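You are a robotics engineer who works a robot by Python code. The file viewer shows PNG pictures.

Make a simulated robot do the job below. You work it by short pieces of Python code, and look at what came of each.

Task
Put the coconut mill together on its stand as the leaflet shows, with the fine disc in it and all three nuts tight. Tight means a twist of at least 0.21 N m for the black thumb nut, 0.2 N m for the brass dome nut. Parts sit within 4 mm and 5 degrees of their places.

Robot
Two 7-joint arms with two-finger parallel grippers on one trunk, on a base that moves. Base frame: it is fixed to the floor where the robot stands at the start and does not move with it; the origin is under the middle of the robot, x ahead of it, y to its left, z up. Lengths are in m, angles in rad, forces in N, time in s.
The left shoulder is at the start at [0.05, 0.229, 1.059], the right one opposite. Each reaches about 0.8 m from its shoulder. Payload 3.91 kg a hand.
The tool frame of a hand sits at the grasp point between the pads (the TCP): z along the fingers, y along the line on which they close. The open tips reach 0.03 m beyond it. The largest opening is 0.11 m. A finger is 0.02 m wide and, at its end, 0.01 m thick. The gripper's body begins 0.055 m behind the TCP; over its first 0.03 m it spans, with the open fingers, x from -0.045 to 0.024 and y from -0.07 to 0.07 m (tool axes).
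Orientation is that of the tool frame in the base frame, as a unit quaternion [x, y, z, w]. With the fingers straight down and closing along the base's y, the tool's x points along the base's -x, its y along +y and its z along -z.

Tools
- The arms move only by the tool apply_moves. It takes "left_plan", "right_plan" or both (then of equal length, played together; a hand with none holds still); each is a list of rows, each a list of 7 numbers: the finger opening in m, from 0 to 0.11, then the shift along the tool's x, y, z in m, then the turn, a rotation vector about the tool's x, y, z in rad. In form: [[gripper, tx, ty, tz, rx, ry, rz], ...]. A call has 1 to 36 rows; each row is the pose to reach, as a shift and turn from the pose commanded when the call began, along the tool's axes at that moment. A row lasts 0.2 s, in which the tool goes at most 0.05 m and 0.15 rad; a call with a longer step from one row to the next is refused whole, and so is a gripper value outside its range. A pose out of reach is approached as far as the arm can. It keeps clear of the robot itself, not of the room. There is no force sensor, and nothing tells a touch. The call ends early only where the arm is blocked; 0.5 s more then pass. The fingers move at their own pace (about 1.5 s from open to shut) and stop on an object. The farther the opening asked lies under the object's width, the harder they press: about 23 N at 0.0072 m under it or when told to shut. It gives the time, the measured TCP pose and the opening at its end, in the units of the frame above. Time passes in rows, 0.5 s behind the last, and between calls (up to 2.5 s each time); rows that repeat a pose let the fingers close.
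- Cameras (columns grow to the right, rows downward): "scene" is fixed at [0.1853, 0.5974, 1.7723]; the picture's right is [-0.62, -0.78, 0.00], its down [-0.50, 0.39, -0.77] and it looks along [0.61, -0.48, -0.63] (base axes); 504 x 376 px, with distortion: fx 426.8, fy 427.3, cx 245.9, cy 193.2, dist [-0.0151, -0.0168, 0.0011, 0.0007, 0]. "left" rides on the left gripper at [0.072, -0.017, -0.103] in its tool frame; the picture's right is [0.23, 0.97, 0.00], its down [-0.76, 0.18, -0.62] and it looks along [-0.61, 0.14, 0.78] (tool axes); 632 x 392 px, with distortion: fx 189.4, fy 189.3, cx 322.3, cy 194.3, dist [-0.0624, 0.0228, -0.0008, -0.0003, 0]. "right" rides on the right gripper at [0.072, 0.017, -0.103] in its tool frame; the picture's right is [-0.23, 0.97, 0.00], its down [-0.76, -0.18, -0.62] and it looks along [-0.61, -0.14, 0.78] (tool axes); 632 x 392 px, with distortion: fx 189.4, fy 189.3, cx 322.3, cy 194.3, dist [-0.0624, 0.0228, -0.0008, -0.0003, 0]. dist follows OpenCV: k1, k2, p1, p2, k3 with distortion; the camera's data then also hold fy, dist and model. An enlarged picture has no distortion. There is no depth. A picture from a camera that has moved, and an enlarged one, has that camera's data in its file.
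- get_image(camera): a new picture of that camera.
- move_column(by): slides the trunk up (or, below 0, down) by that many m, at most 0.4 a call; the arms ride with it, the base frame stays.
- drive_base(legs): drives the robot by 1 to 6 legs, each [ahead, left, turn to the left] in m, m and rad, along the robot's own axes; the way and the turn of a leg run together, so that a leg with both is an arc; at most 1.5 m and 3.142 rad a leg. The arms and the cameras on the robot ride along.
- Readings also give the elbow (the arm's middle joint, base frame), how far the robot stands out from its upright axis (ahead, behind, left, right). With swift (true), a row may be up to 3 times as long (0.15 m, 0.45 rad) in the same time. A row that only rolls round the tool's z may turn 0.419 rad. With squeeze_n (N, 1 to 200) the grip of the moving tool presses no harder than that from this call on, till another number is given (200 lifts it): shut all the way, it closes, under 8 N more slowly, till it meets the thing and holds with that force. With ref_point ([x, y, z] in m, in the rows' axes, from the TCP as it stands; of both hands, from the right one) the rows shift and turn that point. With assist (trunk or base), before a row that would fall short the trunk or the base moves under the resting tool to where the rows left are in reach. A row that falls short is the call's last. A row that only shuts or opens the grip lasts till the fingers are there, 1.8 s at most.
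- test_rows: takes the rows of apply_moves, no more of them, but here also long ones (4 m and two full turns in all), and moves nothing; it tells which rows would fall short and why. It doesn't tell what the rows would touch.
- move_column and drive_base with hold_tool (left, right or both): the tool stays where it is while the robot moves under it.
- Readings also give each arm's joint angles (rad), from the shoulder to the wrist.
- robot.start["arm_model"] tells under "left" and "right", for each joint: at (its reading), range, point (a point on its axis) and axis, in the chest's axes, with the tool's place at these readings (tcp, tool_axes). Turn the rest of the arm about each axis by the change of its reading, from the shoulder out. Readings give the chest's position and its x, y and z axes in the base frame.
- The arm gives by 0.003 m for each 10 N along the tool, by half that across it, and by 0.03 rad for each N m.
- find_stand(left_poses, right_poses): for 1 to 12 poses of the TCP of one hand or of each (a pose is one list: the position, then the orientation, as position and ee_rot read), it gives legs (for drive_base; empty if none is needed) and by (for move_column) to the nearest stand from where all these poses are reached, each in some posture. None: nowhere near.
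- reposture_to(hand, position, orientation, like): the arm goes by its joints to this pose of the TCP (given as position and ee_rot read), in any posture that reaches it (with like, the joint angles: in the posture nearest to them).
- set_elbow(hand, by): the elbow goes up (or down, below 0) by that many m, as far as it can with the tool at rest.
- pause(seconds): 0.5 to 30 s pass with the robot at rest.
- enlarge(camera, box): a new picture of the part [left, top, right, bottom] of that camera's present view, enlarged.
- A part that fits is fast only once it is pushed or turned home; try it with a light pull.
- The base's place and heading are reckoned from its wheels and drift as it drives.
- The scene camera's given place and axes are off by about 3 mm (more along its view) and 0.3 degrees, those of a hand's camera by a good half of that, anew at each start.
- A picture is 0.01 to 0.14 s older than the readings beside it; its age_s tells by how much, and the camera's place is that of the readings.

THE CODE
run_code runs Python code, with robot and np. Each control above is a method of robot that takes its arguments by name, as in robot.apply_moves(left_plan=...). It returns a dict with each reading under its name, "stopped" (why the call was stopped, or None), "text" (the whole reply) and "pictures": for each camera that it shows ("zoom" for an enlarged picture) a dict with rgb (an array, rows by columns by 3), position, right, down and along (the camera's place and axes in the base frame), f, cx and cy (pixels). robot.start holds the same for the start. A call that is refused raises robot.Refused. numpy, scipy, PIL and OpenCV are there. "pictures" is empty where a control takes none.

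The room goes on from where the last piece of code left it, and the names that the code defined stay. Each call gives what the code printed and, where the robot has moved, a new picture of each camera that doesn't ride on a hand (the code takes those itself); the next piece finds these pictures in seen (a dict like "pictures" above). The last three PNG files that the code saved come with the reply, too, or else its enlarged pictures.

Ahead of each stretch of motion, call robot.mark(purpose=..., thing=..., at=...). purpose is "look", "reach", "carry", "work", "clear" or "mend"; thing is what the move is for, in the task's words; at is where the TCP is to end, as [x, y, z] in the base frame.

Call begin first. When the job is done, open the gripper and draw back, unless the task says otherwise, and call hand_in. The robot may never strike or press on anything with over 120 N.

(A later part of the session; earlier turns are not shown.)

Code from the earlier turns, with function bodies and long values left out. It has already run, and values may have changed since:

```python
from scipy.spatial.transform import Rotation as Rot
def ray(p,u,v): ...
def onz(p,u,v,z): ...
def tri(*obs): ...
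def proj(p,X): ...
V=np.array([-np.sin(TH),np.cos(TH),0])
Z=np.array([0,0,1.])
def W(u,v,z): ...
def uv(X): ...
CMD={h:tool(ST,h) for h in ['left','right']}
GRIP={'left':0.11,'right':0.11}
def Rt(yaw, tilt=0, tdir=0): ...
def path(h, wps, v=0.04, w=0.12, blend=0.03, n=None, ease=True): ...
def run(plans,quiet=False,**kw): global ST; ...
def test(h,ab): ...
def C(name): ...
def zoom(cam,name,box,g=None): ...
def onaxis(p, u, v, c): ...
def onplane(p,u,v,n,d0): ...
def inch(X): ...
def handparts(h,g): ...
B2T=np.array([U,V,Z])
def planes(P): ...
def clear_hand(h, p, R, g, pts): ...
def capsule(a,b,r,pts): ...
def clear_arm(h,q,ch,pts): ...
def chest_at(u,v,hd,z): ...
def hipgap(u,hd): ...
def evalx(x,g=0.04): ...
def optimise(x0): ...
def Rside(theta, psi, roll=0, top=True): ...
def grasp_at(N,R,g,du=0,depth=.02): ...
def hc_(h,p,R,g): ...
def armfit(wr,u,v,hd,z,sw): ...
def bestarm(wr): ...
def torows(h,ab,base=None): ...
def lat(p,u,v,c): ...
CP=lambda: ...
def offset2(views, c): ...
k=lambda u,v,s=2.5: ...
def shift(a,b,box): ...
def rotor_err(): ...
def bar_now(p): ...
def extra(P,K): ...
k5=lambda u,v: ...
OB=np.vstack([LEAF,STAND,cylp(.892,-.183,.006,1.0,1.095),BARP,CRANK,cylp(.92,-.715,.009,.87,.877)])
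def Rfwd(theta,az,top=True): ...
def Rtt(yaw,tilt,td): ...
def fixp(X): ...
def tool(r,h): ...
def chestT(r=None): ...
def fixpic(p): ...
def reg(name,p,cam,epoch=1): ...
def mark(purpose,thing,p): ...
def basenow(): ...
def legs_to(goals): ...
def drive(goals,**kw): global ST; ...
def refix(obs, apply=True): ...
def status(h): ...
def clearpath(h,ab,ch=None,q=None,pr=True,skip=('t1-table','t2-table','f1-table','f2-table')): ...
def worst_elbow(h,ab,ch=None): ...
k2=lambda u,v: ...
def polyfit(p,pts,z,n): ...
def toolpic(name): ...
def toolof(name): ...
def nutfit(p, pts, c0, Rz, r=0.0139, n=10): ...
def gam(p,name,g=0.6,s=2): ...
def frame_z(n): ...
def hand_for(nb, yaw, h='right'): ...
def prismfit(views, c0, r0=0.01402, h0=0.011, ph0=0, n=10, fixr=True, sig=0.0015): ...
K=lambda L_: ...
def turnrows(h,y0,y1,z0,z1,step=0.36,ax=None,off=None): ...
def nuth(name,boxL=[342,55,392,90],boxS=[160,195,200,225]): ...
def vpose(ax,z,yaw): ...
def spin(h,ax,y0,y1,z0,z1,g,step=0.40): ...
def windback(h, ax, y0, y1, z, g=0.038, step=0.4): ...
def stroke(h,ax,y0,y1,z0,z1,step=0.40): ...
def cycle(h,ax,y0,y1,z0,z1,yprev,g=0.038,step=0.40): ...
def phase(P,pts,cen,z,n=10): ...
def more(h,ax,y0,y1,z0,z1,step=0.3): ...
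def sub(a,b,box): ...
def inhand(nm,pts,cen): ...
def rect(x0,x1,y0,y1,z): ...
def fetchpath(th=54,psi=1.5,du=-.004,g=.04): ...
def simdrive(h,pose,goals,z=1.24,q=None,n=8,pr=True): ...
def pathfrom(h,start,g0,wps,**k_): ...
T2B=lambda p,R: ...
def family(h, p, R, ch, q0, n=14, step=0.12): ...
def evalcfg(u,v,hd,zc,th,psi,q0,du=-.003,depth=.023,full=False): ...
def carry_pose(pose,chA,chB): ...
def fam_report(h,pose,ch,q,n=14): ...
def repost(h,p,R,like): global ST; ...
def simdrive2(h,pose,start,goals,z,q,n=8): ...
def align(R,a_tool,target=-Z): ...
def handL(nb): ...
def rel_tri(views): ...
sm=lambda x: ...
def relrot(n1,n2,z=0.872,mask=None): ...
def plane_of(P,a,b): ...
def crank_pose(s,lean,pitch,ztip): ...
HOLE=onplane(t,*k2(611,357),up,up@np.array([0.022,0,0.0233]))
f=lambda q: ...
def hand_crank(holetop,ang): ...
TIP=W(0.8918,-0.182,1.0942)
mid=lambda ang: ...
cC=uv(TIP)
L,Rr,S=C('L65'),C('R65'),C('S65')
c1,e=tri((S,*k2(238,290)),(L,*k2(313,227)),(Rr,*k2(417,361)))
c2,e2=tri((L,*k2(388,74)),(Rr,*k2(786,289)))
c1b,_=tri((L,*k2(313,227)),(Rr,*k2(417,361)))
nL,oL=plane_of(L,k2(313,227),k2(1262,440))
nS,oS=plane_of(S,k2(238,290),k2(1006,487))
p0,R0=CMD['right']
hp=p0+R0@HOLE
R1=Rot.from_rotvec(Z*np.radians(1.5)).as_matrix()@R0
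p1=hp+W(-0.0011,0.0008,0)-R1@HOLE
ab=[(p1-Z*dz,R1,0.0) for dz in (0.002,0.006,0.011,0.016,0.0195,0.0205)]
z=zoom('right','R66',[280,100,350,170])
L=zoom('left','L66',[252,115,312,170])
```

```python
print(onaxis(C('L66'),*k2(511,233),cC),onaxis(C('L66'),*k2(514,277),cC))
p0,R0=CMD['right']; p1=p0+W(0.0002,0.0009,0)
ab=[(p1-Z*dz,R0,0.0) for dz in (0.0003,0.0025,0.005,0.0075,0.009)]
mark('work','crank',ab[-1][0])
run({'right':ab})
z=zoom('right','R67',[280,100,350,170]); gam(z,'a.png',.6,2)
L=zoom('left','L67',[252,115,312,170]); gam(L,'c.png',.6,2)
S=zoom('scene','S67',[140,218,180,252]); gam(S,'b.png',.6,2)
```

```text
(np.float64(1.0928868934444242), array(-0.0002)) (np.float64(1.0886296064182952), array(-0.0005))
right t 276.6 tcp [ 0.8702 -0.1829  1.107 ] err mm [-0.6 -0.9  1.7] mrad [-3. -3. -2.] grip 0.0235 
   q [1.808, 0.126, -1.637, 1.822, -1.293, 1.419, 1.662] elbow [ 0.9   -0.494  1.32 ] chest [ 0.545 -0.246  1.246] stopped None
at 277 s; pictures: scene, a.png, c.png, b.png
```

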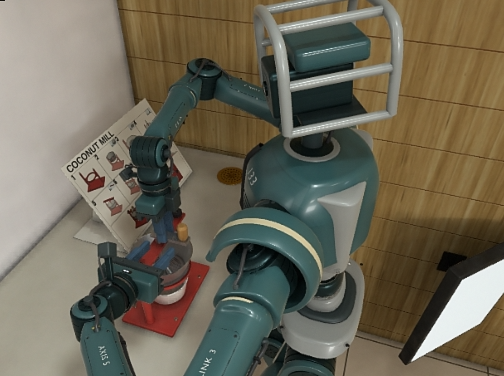

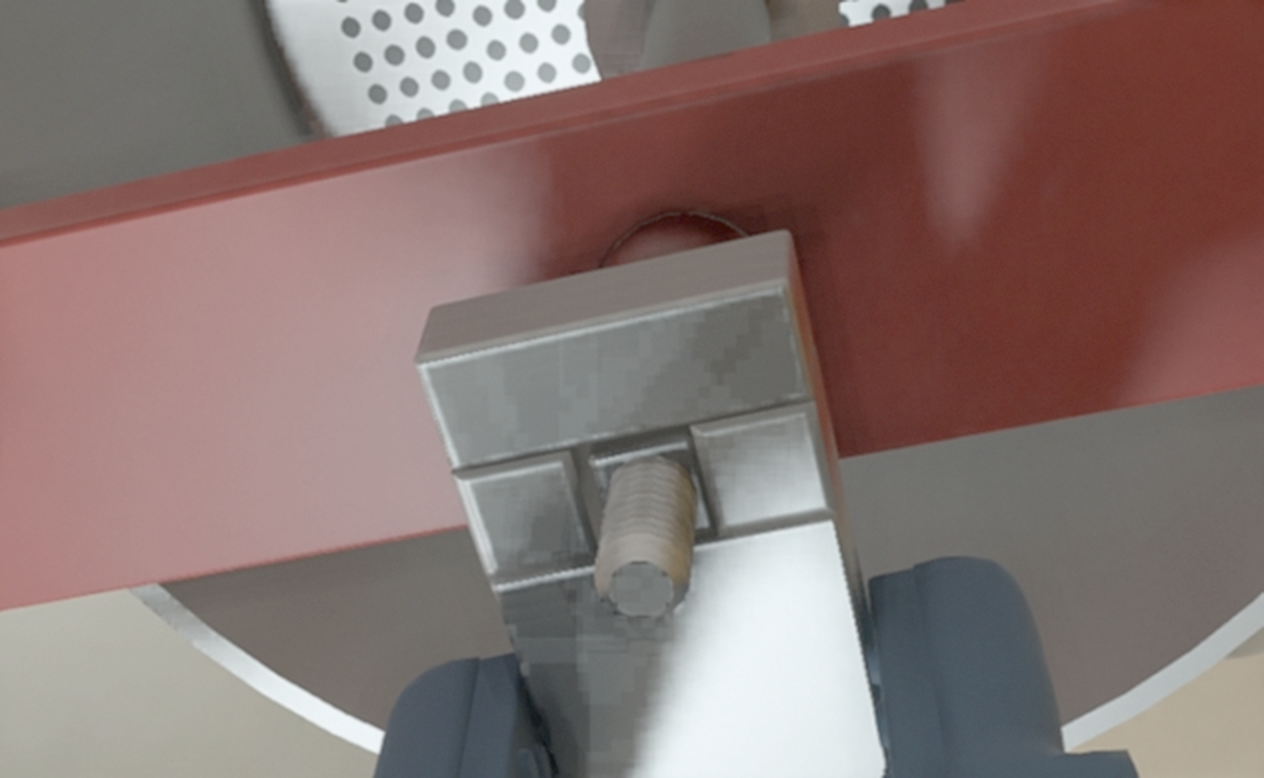

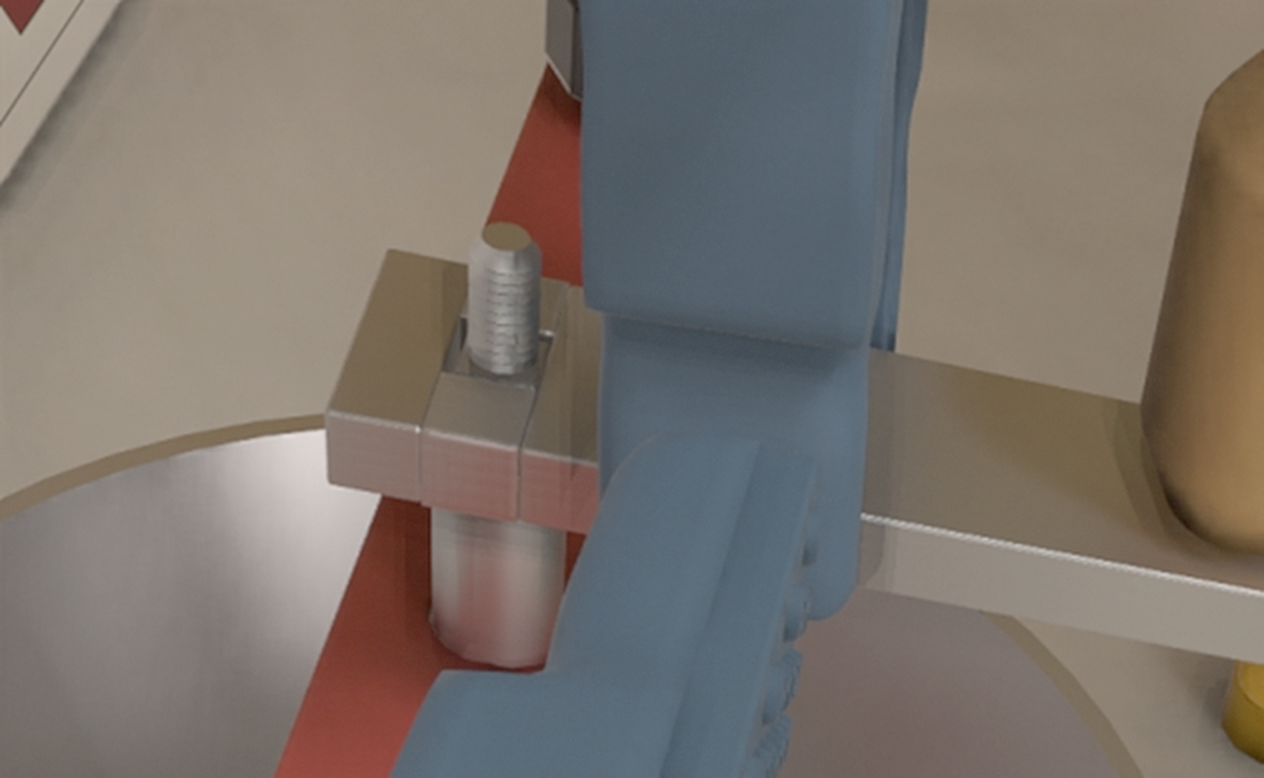

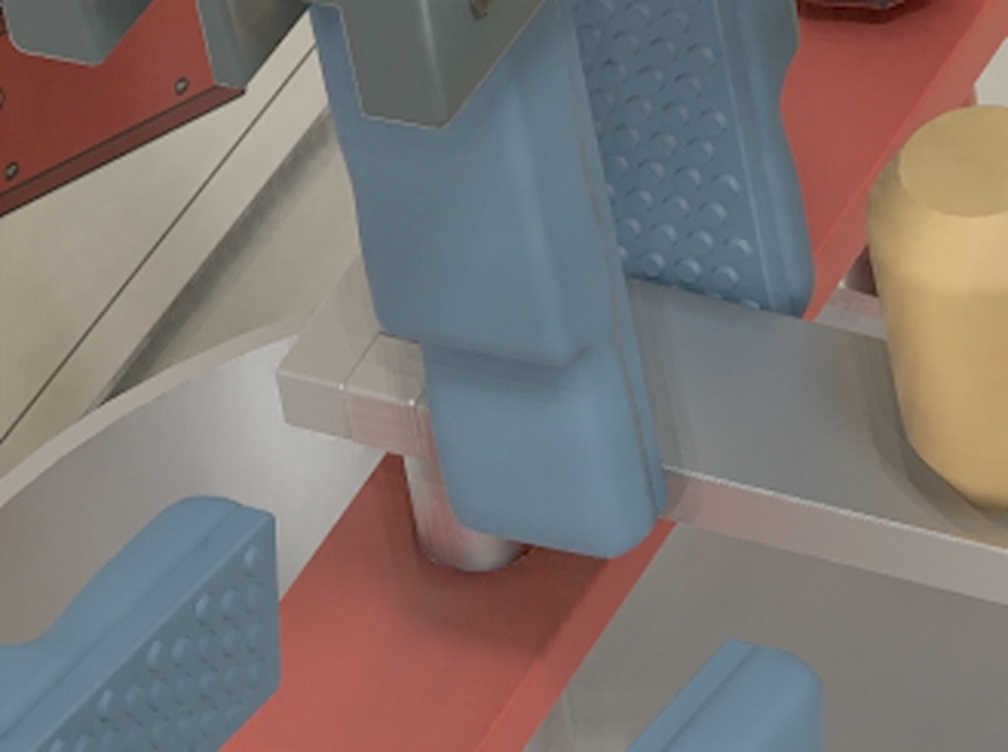

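```python
print(onaxis(C('L67'),*k2(506,237),cC),onaxis(C('L67'),*k2(497,353),cC))
v1=(C('R37d'),K([(817,350),(893,337),(757,402),(744,463),(773,532),(840,581),(920,602)]),K([(843,262),(926,246),(1007,268),(1068,324),(1094,400)]),None)
v2=(C('R38d'),K([(669,399),(616,479),(610,556),(655,618),(736,644),(828,627),(911,577),(965,500),(972,419)]),K([(699,262),(789,246),(863,268),(613,316),(562,402),(560,478)]),None)
for n in (12,):
    x,Rn=prismfit([v1,v2],W(0.773,-0.401,0.873),r0=.0115,h0=.014,n=n,fixr=False)
DN=x.copy()
Lz=zoom('left','L67d',[316,152,342,176],'L67'); gam(Lz,'c.png',.6,2)
S=zoom('scene','S67d',[228,232,252,256]); gam(S,'b.png',.6,2)
```

```text
(np.float64(1.0925855979891734), array(-0.)) (np.float64(1.0808896654721218), array(0.0005))
top [ 0.7756 -0.4007  0.8792] axis [0.0035 0.0045 1.    ] phase 14.849818382548968 h 0.012303431220902777 r 0.0121891785548959 rms 0.18549857854540408 shifts [array([-0.0006,  0.0018, -0.0001]), array([ 0.0003, -0.0022, -0.0002])]
at 277 s; pictures: c.png, b.png
```

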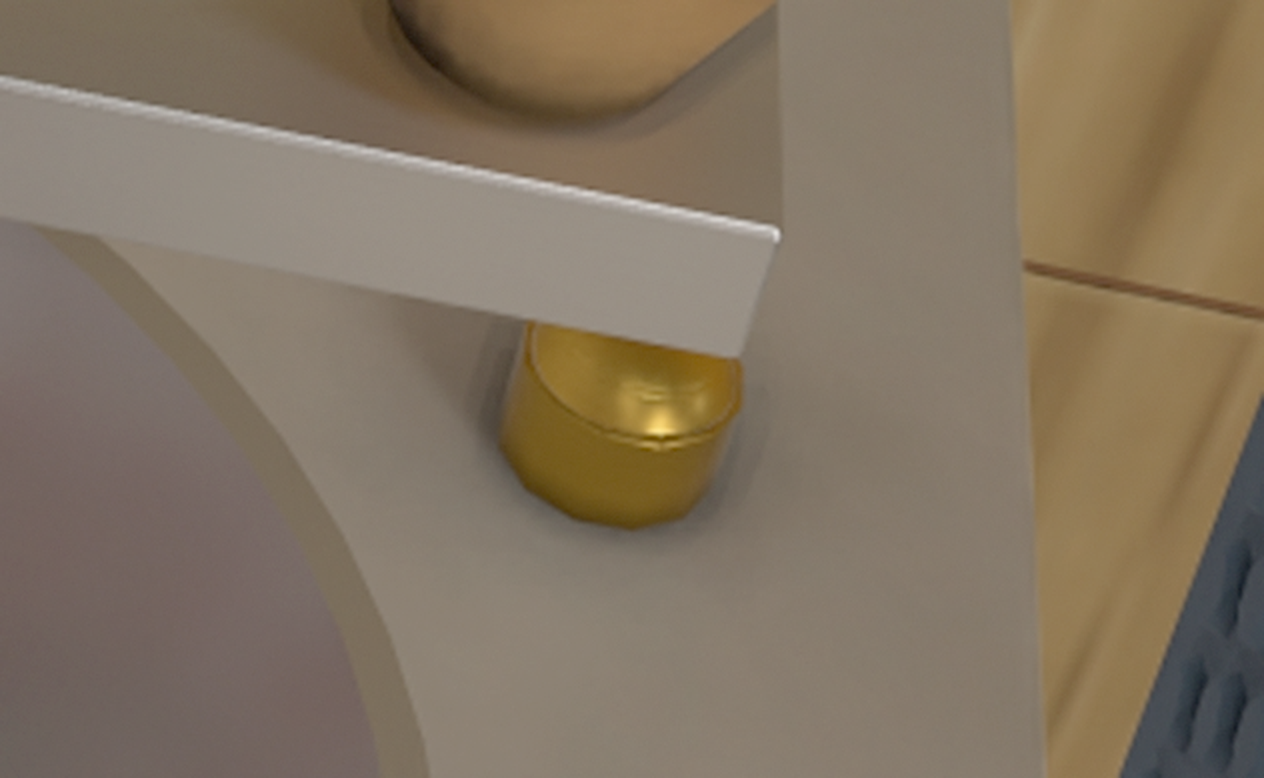

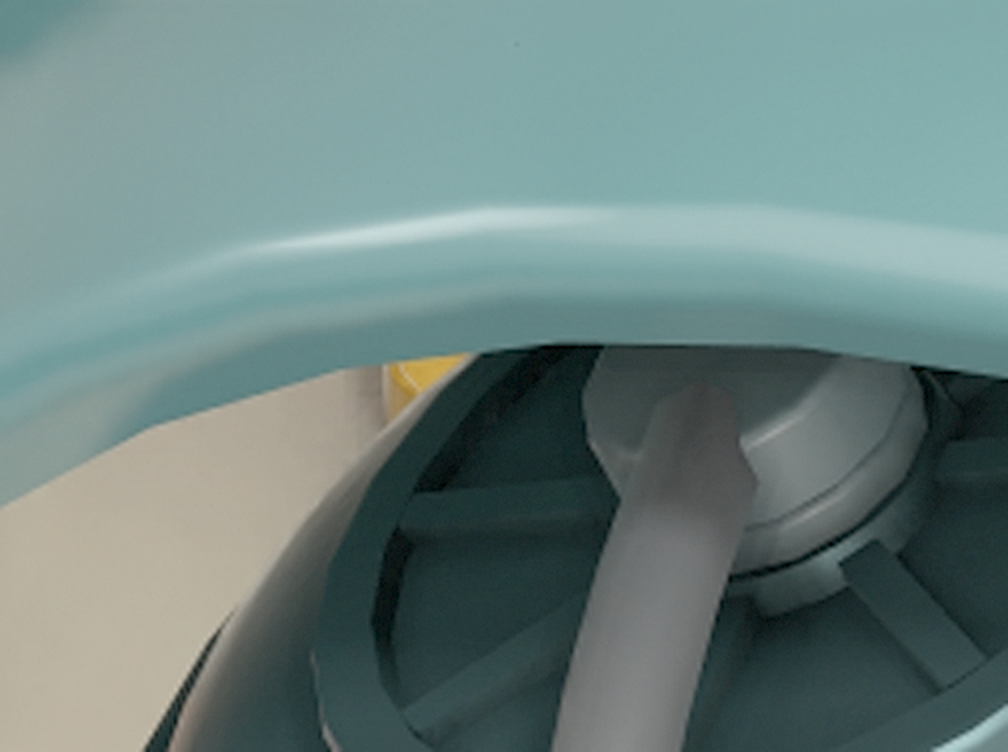

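```python
DNp=W(0.773,-0.402,0.8717)
p0,R0=CMD['right']; GRIP['right']=0.04
pD=DNp+Z*(0.019+0.045)
ab=[(p0,R0,0.04)]+path('right',[(p0+Z*0.035,R0,.04,.02),(W(0.835,-0.31,1.135),Rt(-145),.04),(W(0.785,-0.395,1.03),Rt(-105),.04),(pD,Rt(-90),.04,.025)],v=.038,w=.14,blend=.04); GRIP['right']=0.0
print(len(ab),test('right',ab)); o=clearpath('right',ab); print([x[0].round(2).tolist() for x in o[::4]]); print(min(w_[1] for w_ in worst_elbow('right',ab)))
print(test('right',ab+[(DNp+Z*0.019,Rt(-90),.04)]))
```

```text
18 right hand would fall short: row 12, 13, 14, 15, 16, 17, 18 (row 12: joint 4 at its end (1 is at the shoulder); short by 0.007 m and 0.035 rad; another posture of the arm reaches the last pose; with assist the robot looks for a place from which the rows are in reach)
t1 15; t1 15; t1 16; t2 19; t2 27; t1 45; t1 50; t1 57; t1 61; t1 69; t1 85; cam 96 !5; cam 88 !17; cam 77 !20; cam 69 !16; cam 66 !10; cam 69 !4; cam 71 !2 
  q [ 1.23  0.87 -1.83  2.51 -2.13  1.46  0.14] el [ 0.8   -0.697  1.17 ]
[[1.81, 0.13, -1.64, 1.83, -1.29, 1.42, 1.66], [1.86, 0.24, -1.57, 1.93, -1.24, 1.49, 1.52], [1.81, 0.58, -1.55, 2.33, -1.33, 1.54, 1.02], [1.57, 0.8, -1.7, 2.51, -1.67, 1.5, 0.45], [1.25, 0.87, -1.82, 2.51, -2.1, 1.46, 0.16]]
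-0.703
right hand would fall short: row 12, 13, 14, 15, 16, 17, 18 (row 12: joint 4 at its end (1 is at the shoulder); short by 0.007 m and 0.035 rad; another posture of the arm reaches the last pose; with assist the robot looks for a place from which the rows are in reach)
at 277 s; pictures: scene
```

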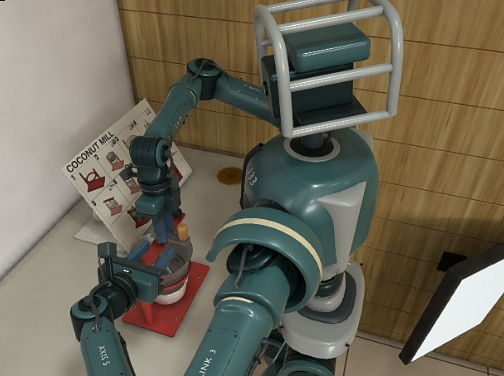

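```python
GRIP['right']=0.04
pD=DNp+W(0.026,0,0.019+0.036)
ab=[(p0,R0,0.04)]+path('right',[(p0+Z*0.035,R0,.04,.02),(W(0.865,-0.37,1.125),Rt(-180),.04),(W(0.85,-0.40,1.01),Rt(-180),.04),(pD,Rt(-180),.04,.025)],v=.04,w=.14,blend=.04); GRIP['right']=0.0
print(len(ab),test('right',ab)); o=clearpath('right',ab); print([x[0].round(2).tolist() for x in o[::4]]); print(min(w_[1] for w_ in worst_elbow('right',ab)))
print(test('right',ab+[(DNp+W(0.01,0,0.039),Rt(-180),.04),(DNp+Z*0.019,Rt(-180),.04)]))
print([uv(a[0]).round(3).tolist() for a in ab])
```

```text
17 every row is in reach
t1 15; t1 15; t1 16; t2 15; t2 18; t1 39; t2 37; t2 45; t2 53; f2 59; body 62; body 52; body 55; body 61; body 68; body 76; body 80 
  q [ 1.45  0.82 -2.04  2.43 -2.06  1.29  1.71] el [ 0.822 -0.687  1.21 ]
[[1.81, 0.13, -1.64, 1.83, -1.29, 1.42, 1.66], [1.87, 0.27, -1.59, 1.94, -1.24, 1.48, 1.65], [1.86, 0.74, -1.66, 2.28, -1.34, 1.51, 1.53], [1.61, 0.85, -1.91, 2.4, -1.78, 1.35, 1.58], [1.45, 0.82, -2.04, 2.43, -2.06, 1.29, 1.71]]
-0.702
every row is in reach
[[0.871, -0.182, 1.105], [0.871, -0.182, 1.11], [0.871, -0.182, 1.124], [0.87, -0.195, 1.135], [0.869, -0.226, 1.137], [0.868, -0.264, 1.134], [0.867, -0.302, 1.131], [0.866, -0.34, 1.127], [0.863, -0.367, 1.111], [0.859, -0.382, 1.08], [0.854, -0.391, 1.043], [0.847, -0.398, 1.011], [0.836, -0.401, 0.987], [0.824, -0.401, 0.967], [0.811, -0.402, 0.946], [0.802, -0.402, 0.932], [0.799, -0.402, 0.927]]
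at 277 s; pictures: scene
```

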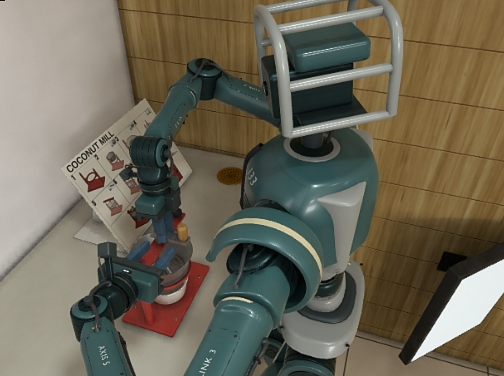

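```python
mark('clear','crank',p0+Z*0.035)
run({'right':ab[:1]},quiet=True)
L=zoom('left','L68a',[252,115,352,180]); gam(L,'d.png',.6,2)
mark('reach','brass dome nut',DNp+Z*0.019)
run({'right':ab[1:]})
z=zoom('right','R68',[286,138,346,190]); gam(z,'a.png',.6,2)
L=zoom('left','L68',[252,105,362,180]); gam(L,'c.png',.6,2)
S=zoom('scene','S68',[146,214,200,256]); gam(S,'b.png',.6,2)
```

```text
right t 280.8 tcp [ 0.799  -0.4011  0.927 ] err mm [0.  0.9 0.3] mrad [-3.  5.  2.] grip 0.0406 
   q [1.429, 0.82, -2.021, 2.421, -2.061, 1.295, 1.702] elbow [ 0.821 -0.685  1.208] chest [ 0.545 -0.247  1.249] stopped None
at 281 s; pictures: scene, a.png, c.png, b.png
```

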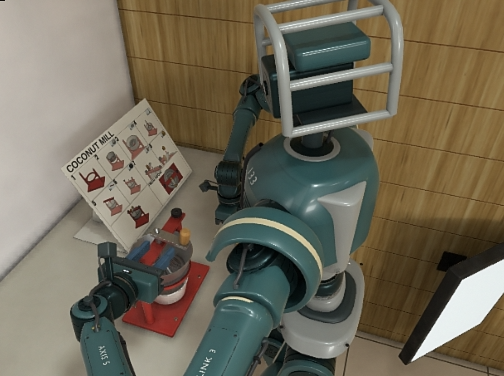

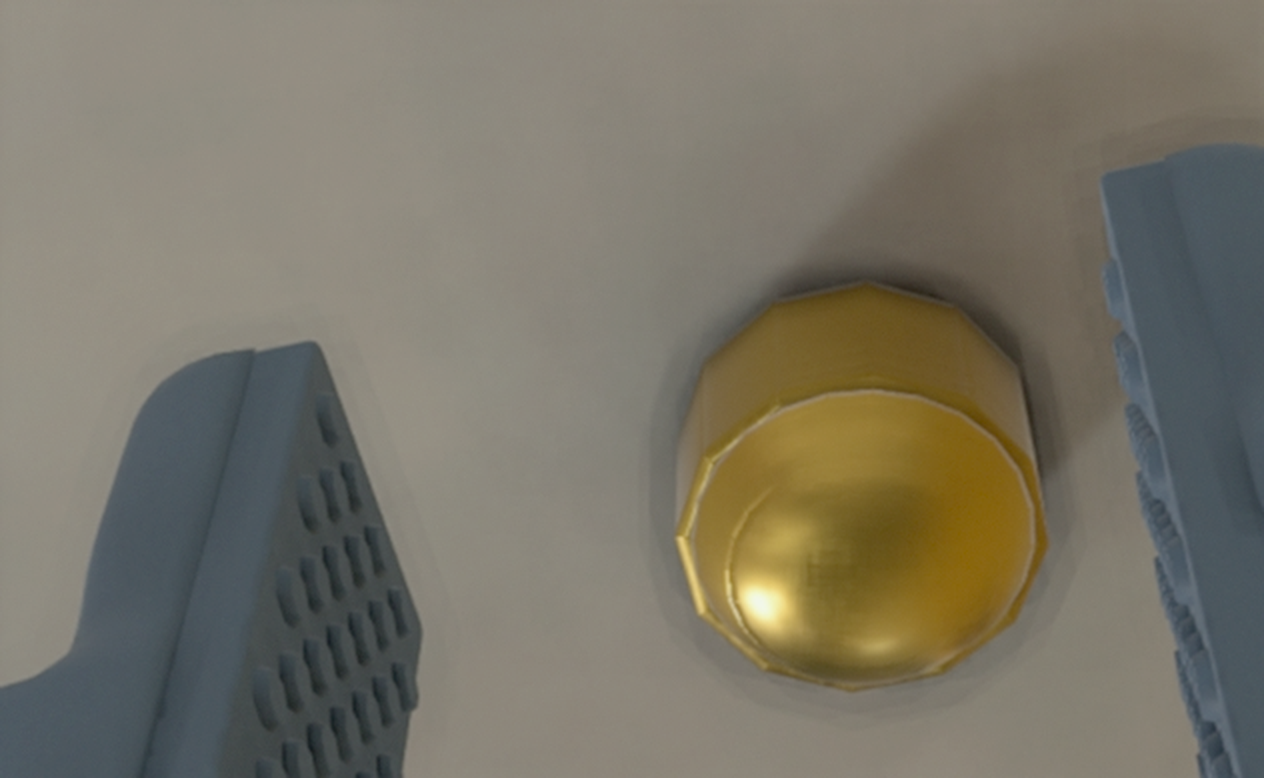

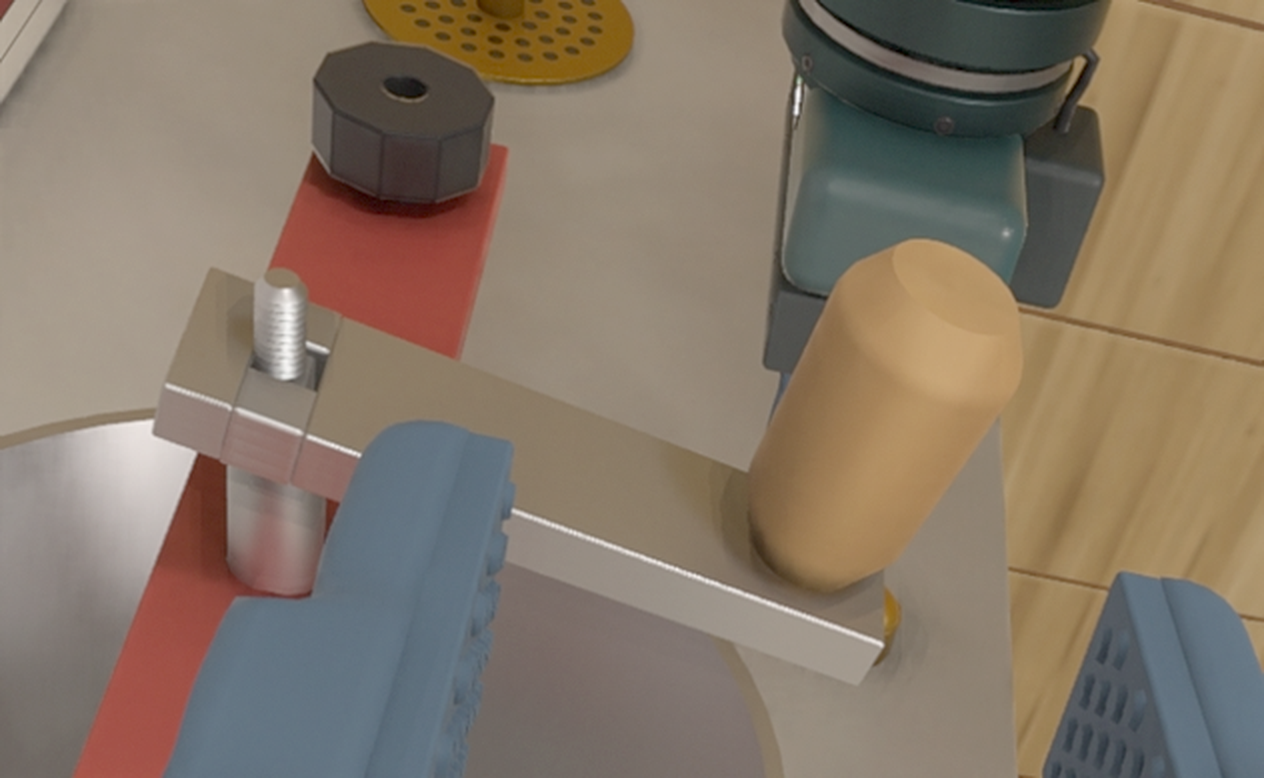

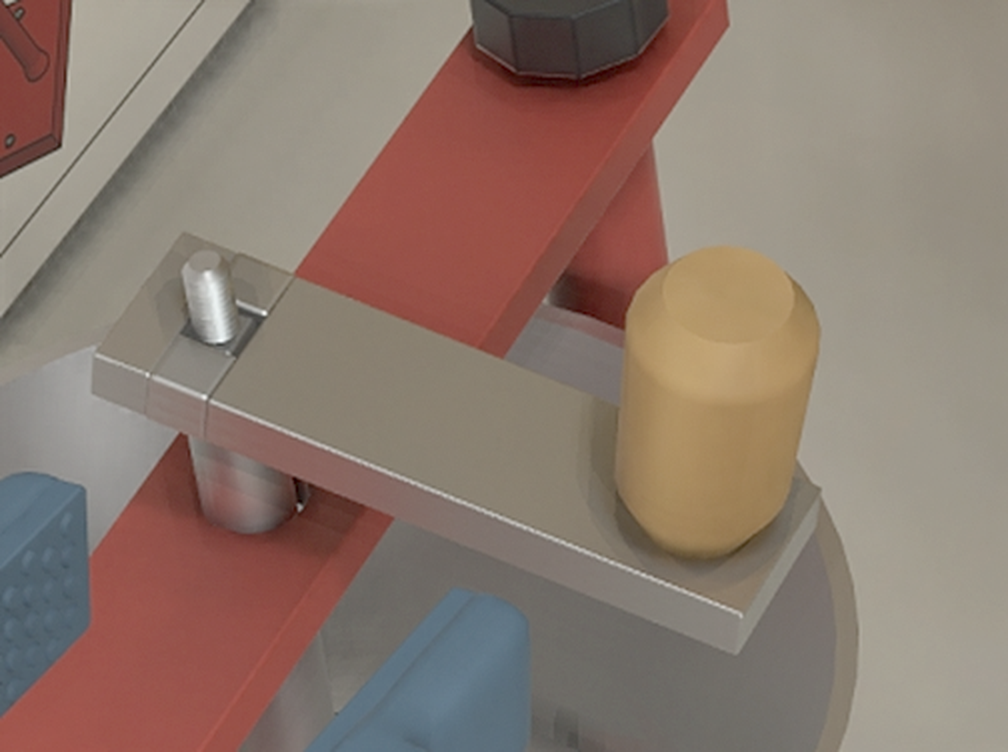

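```python
v3=(C('R68'),K([(704,460),(678,538),(699,616),(765,672),(852,692),(940,674),(1010,622),(1047,545),(779,405)]),K([(866,281),(776,302),(706,360),(957,304),(1020,366)]),None)
x,Rn=prismfit([v1,v2,v3],W(0.773,-0.401,0.873),r0=.0125,h0=.0125,n=12,fixr=False)
for r_ in (.012,.0125,.013):
    x,Rn=prismfit([v3],W(0.773,-0.401,0.873),r0=r_,h0=.0125,n=12,sig=1e-5)
print(uv(toolof('R68')[0]))
S,L=C('S68'),C('L68')
def both(a,b): return rel_tri([(S,k2(206,262),S,k2(*a),TIPn),(L,k2(281,280),L,k2(*b),TIPn)])
print(onaxis(S,*k2(206,262),cC),onaxis(L,*k2(281,280),cC))
TIPn=W(0.8918,-0.182,1.0945)+W(*offset2([(S,proj(S,TIP)[0],k2(206,262)),(L,proj(L,TIP)[0],k2(281,280))],cC),0)*0
for nm,a,b in [('endNear',(94,350),(166,385)),('endFar',(184,232),(211,268)),('knobEndNear',(741,615),(883,645)),('knobTop',(729,294),(948,287))]: print(nm,uv(both(a,b)))
A=both((94,350),(166,385));B_=both((741,615),(883,645)); d=uv(B_-A); print('droop',np.degrees(np.arctan2(d[2],np.hypot(*d[:2]))),'dir',np.degrees(np.arctan2(d[1],d[0])))
```

```text
top [ 0.7734 -0.4041  0.8731] axis [-0.0091  0.0056  0.9999] phase 15.178665430377235 h 0.012692024577348816 r 0.012381768967222083 rms 0.1849638003733584 shifts [array([-0.001 ,  0.0014,  0.0002]), array([-0.001 , -0.0009,  0.0003]), array([ 0.002 , -0.0011, -0.0013])]
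top [ 0.7781 -0.4055  0.8761] axis [-0.0236  0.0073  0.9997] phase 15.383261264241982 h 0.012650906055461772 r 0.012 rms 0.1032563032644 shifts [array([-0.,  0., -0.])]
top [ 0.774  -0.405   0.8697] axis [-0.0234  0.0074  0.9997] phase 15.387221889837129 h 0.013179150794887459 r 0.0125 rms 0.10760737256036522 shifts [array([-0.,  0., -0.])]
top [ 0.7699 -0.4044  0.8633] axis [-0.0232  0.0074  0.9997] phase 15.391191059308861 h 0.013707437840447447 r 0.013 rms 0.11196394729240695 shifts [array([-0.,  0., -0.])]
[ 0.8014 -0.4025  0.9274]
(np.float64(1.0954616666769574), array(-0.0002)) (np.float64(1.0923258722722693), array(0.0004))
misses mm [-0.22  0.36] resid [-0. -0.]
endNear [ 0.9018 -0.1696  1.0868]
endFar [ 0.9023 -0.1932  1.0862]
knobEndNear [ 0.8145 -0.1705  1.0691]
knobTop [ 0.8183 -0.1837  1.1113]
droop -11.464049885375335 dir -179.3719519760802
at 281 s; pictures: none, as the robot has not moved
```

```python
def boxpts(h,p,R,g,n=6):
    out=[]
    for nm,o,A,lo,hi in handparts(h,g):
        G=np.stack(np.meshgrid(*[np.linspace(a,b,n) for a,b in zip(lo,hi)]),-1).reshape(-1,3); out.append(p+(o+G@A)@R.T)
    return np.vstack(out)
sweep=np.vstack([boxpts('right',np.array([0.892,-0.182,z_]),B2T@Rt(y),.034,5) for y in range(0,360,8) for z_ in (1.114,1.12)])
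nutApts=np.array([[0.8916+.014*np.cos(a),-0.0893+.014*np.sin(a),1.068] for a in np.linspace(0,6.28,20)]); OBk=np.vstack([OB,nutApts])
# drooped -> level transform (table frame)
A_=uv(both((94,350),(166,385))); B_=uv(both((741,615),(883,645))); dD=(B_-A_)/np.linalg.norm(B_-A_); sD=np.cross(Z,dD); sD/=np.linalg.norm(sD); FD_=np.array([dD,sD,np.cross(dD,sD)]).T
holeD=A_+dD*0.0115+sD*0.0117; print('hole top drooped',holeD,'knob top in crank',FD_.T@(uv(both((729,294),(948,287)))-holeD))
aL=np.arctan2(dD[1],dD[0]); dL=np.array([np.cos(aL),np.sin(aL),0]); FL_=np.array([dL,np.cross(Z,dL),Z]).T; holeL=np.array([0.8918,holeD[1],1.0828])
def knobgrip(F,hole_,pitch,hz=0.025,depth=0.018):
    Rl=Rside(90-pitch,0); R=F@np.array([[-1,0,0],[0,-1,0],[0,0,1.]]).T@Rl
    return hole_+F@np.array([0.0675,0,hz])-R[:,2]*depth,R
for pitch in (0,4,8):
    pd_,Rd_=knobgrip(FD_,holeD,pitch); pl_,Rl_=knobgrip(FL_,holeL,pitch)
    a=clear_hand('left',pd_,Rd_,.04,OBk); b=clear_hand('left',pl_,Rl_,.024,sweep)
    print(pitch,pd_.round(4),pl_.round(4),{k_:round(v_*1000) for k_,v_ in a.items() if v_<.03},{k_:round(v_*1000) for k_,v_ in b.items() if v_<.03},test('left',[(*T2B(pd_,Rd_),.04),(*T2B(pl_,Rl_),.04)]))
```

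```text
hole top drooped [ 0.8907 -0.1814  1.0846] knob top in crank [0.0656 0.0015 0.0406]
0 [ 0.8194 -0.1642  1.0956] [ 0.8241 -0.1641  1.1078] {'body': 15, 'bump': 25} {'f2': 8, 't2': 11} every row is in reach
4 [ 0.8191 -0.1642  1.0969] [ 0.8241 -0.1642  1.1091] {'body': 21, 'bump': 27} {'f2': 8, 't2': 11} every row is in reach
8 [ 0.8189 -0.1643  1.0981] [ 0.8241 -0.1643  1.1103] {'body': 27, 'bump': 28} {'body': 29, 'cam': 23, 'f2': 8, 't2': 11} every row is in reach
at 281 s; pictures: scene
```

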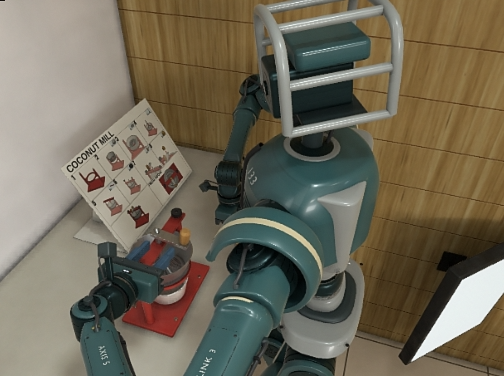

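```python
def knobgrip(F,hole_,pitch=6,hz=0.025,depth=0.018):
    Rl=Rside(90-pitch,0); R=F@np.array([[-1,0,0],[0,-1,0],[0,0,1.]]).T@Rl
    return hole_+F@np.array([0.0662,0.0005,hz])-R[:,2]*depth,R
pd_,Rd_=knobgrip(FD_,holeD); pl_,Rl_=knobgrip(FL_,holeL)
abL=path('left',[(*T2B(pd_-Rd_[:,2]*0.035,Rd_),.04),(*T2B(pd_,Rd_),.04,.018)],v=.025,w=.08,blend=.012)
pG=W(0.773,-0.4045,0.8918)
abR=path('right',[(pG+W(0.004,0,0.016),Rt(-180),.036),(pG,Rt(-180),.036,.01)],v=.014,blend=.006,n=len(abL))
print(len(abL),robot.test_rows(left_plan=torows('left',abL),right_plan=torows('right',abR))['text'])
mark('reach','brass dome nut',pG)
run({'left':abL,'right':abR})
z=zoom('right','R69',[286,128,346,190]); gam(z,'a.png',.6,2)
L=zoom('left','L69',[232,110,372,210]); gam(L,'c.png',.6,2)
S=zoom('scene','S69',[146,214,200,256]); gam(S,'b.png',.6,2)
```

```text
7 every row is in reach
left t 282.6 tcp [ 0.8211 -0.164   1.0982] err mm [0.9 0.8 0.5] mrad [ 2.  1. -3.] grip 0.0406 
   q [1.014, 1.307, -1.546, 2.384, -0.208, 0.433, -2.117] elbow [0.677 0.275 1.199] chest [ 0.545 -0.247  1.25 ] stopped None
right t 282.6 tcp [ 0.773  -0.4051  0.8923] err mm [-0.  -0.6  0.5] mrad [-3.  5.  3.] grip 0.0359 
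   q [1.319, 0.801, -2.101, 2.419, -2.241, 1.271, 1.78] elbow [ 0.819 -0.686  1.183] chest [ 0.545 -0.247  1.25 ] stopped None
at 283 s; pictures: scene, a.png, c.png, b.png
```

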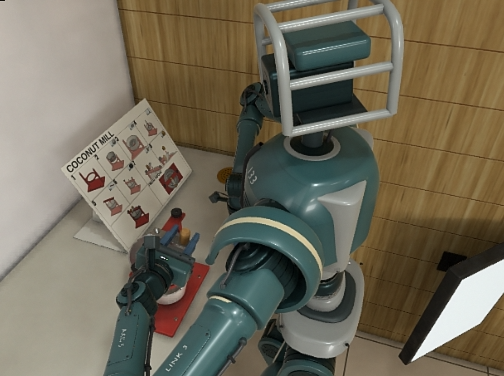

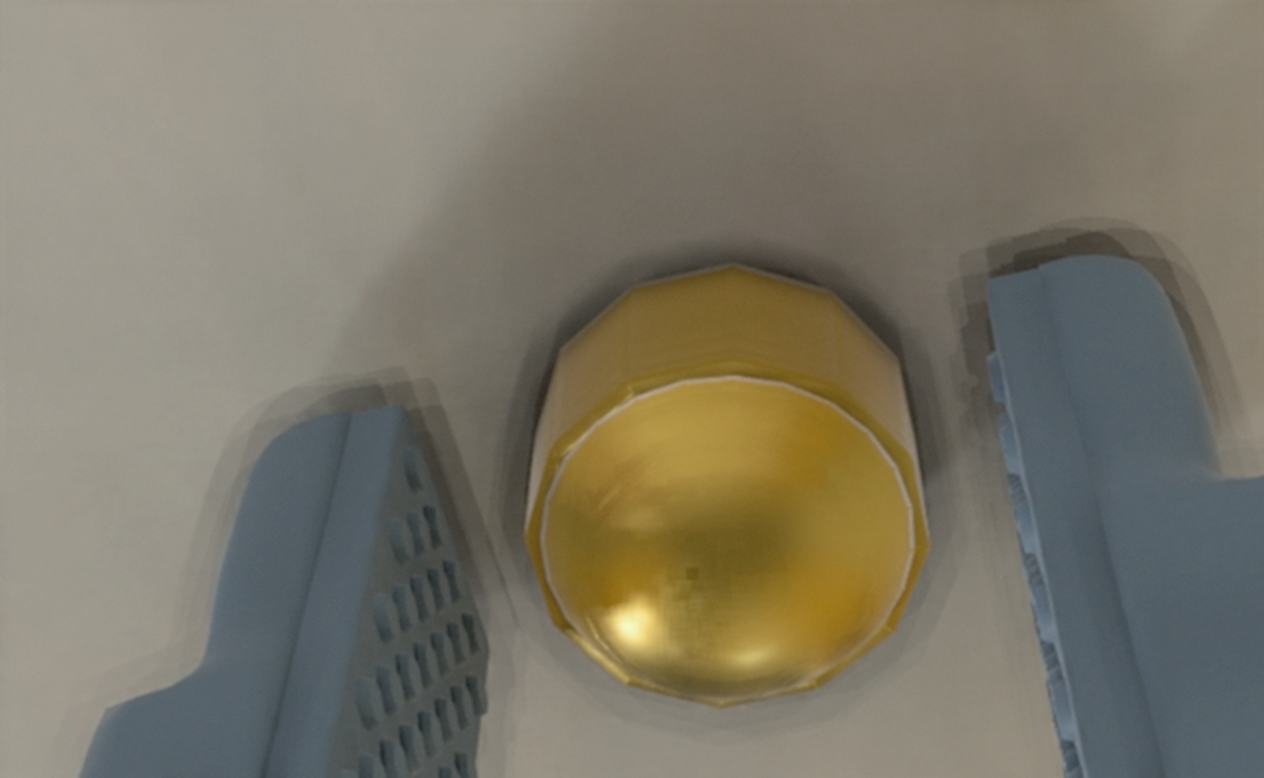

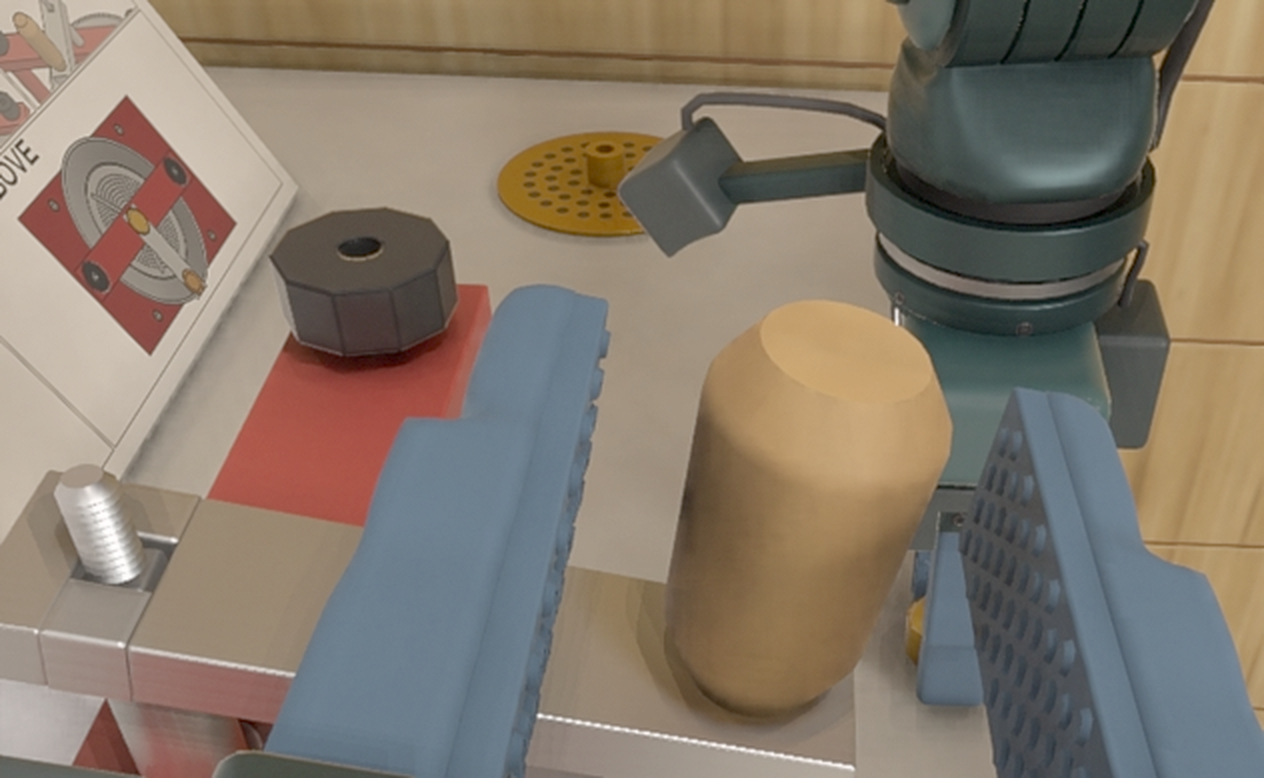

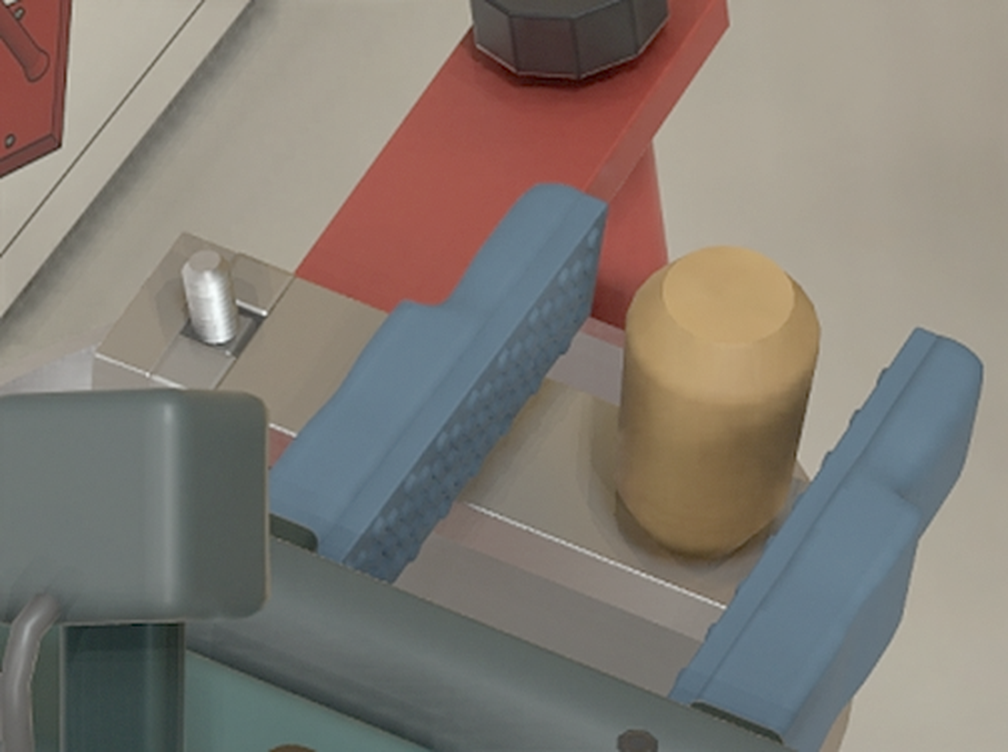

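```python
v4=(C('R69'),K([(552,451),(524,539),(556,624),(629,686),(723,708),(819,688),(893,631),(931,545),(629,386)]),K([(732,263),(631,287),(560,348),(834,292),(897,355)]),None)
x,Rn=prismfit([v4],W(0.773,-0.404,0.872),r0=.0124,h0=.0128,n=12,sig=1e-5)
pt_,Rt_=toolof('R69'); print('dome top in tool',Rt_.T@(x[:3]-pt_),Rt_.T@(-Rn@Z),uv(pt_))
t=toolpic('L69'); pl9,Rl9=toolof('L69')
kt=rel_tri([(C('S69'),k2(206,262),C('S69'),k2(729,294),TIPn),(C('L69'),k2(84,476),C('L69'),k2(841,350),TIPn)]); print('knob top',uv(kt))
o_,d_=ray(C('L69'),*k2(84,476)); miss=(TIPn-o_)-d_*((TIPn-o_)@d_); print('left pose miss',uv(miss))
ktt=Rl9.T@(kt-pl9-miss); print('knob top in tool',ktt)
# knob's side edges: the two tangent planes give its axis
n1,o1=plane_of(t,k2(702,385),k2(667,615)); n2,_=plane_of(t,k2(950,455),k2(865,655)); ax_=np.cross(n1,n2); ax_/=np.linalg.norm(ax_); print('axis in tool',ax_,'r',(ktt-o1)@n1,(ktt-o1)@n2, 'expected axis',Rd_.T@FD_[:,2])
```

```text
top [ 0.7729 -0.4051  0.8728] axis [-0.0074 -0.0052  1.    ] phase 15.486310703719761 h 0.012752624240571435 r 0.0124 rms 0.08502006784162656 shifts [array([-0.,  0., -0.])]
dome top in tool [0.0004 0.0004 0.0204] [ 0.0121 -0.0075  0.9999] [ 0.7726 -0.4047  0.8933]
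knob top [ 0.8182 -0.1835  1.1114]
left pose miss [0.0016 0.0008 0.0003]
knob top in tool [0.0149 0.0005 0.0171]
axis in tool [-0.9129  0.0629  0.4032] r -0.011998804578240763 0.012719619164385004 expected axis [ 0.9945  0.     -0.1045]
at 283 s; pictures: none, as the robot has not moved
```

```python
mark('reach','crank',CMD['left'][0])
run({'left':[(*CMD['left'],0.0)]*2,'right':[(*CMD['right'],0.0)]*2})
z=zoom('right','R70',[286,128,346,190]); gam(z,'a.png',.6,2)
L=zoom('left','L70',[222,110,362,210]); gam(L,'c.png',.6,2)
S=zoom('scene','S70',[146,214,200,256]); gam(S,'b.png',.6,2)
```

```text
left t 283.6 tcp [ 0.8208 -0.164   1.0982] err mm [0.5 0.8 0.5] mrad [ 1.  2. -1.] grip 0.0229 
   q [1.014, 1.307, -1.546, 2.384, -0.209, 0.435, -2.115] elbow [0.673 0.277 1.199] chest [ 0.544 -0.247  1.25 ] stopped None
right t 283.6 tcp [ 0.773  -0.4051  0.8924] err mm [-0.  -0.6  0.6] mrad [-3.  5.  3.] grip 0.0231 
   q [1.319, 0.801, -2.101, 2.419, -2.241, 1.271, 1.78] elbow [ 0.819 -0.686  1.183] chest [ 0.544 -0.247  1.25 ] stopped None
at 284 s; pictures: scene, a.png, c.png, b.png
```

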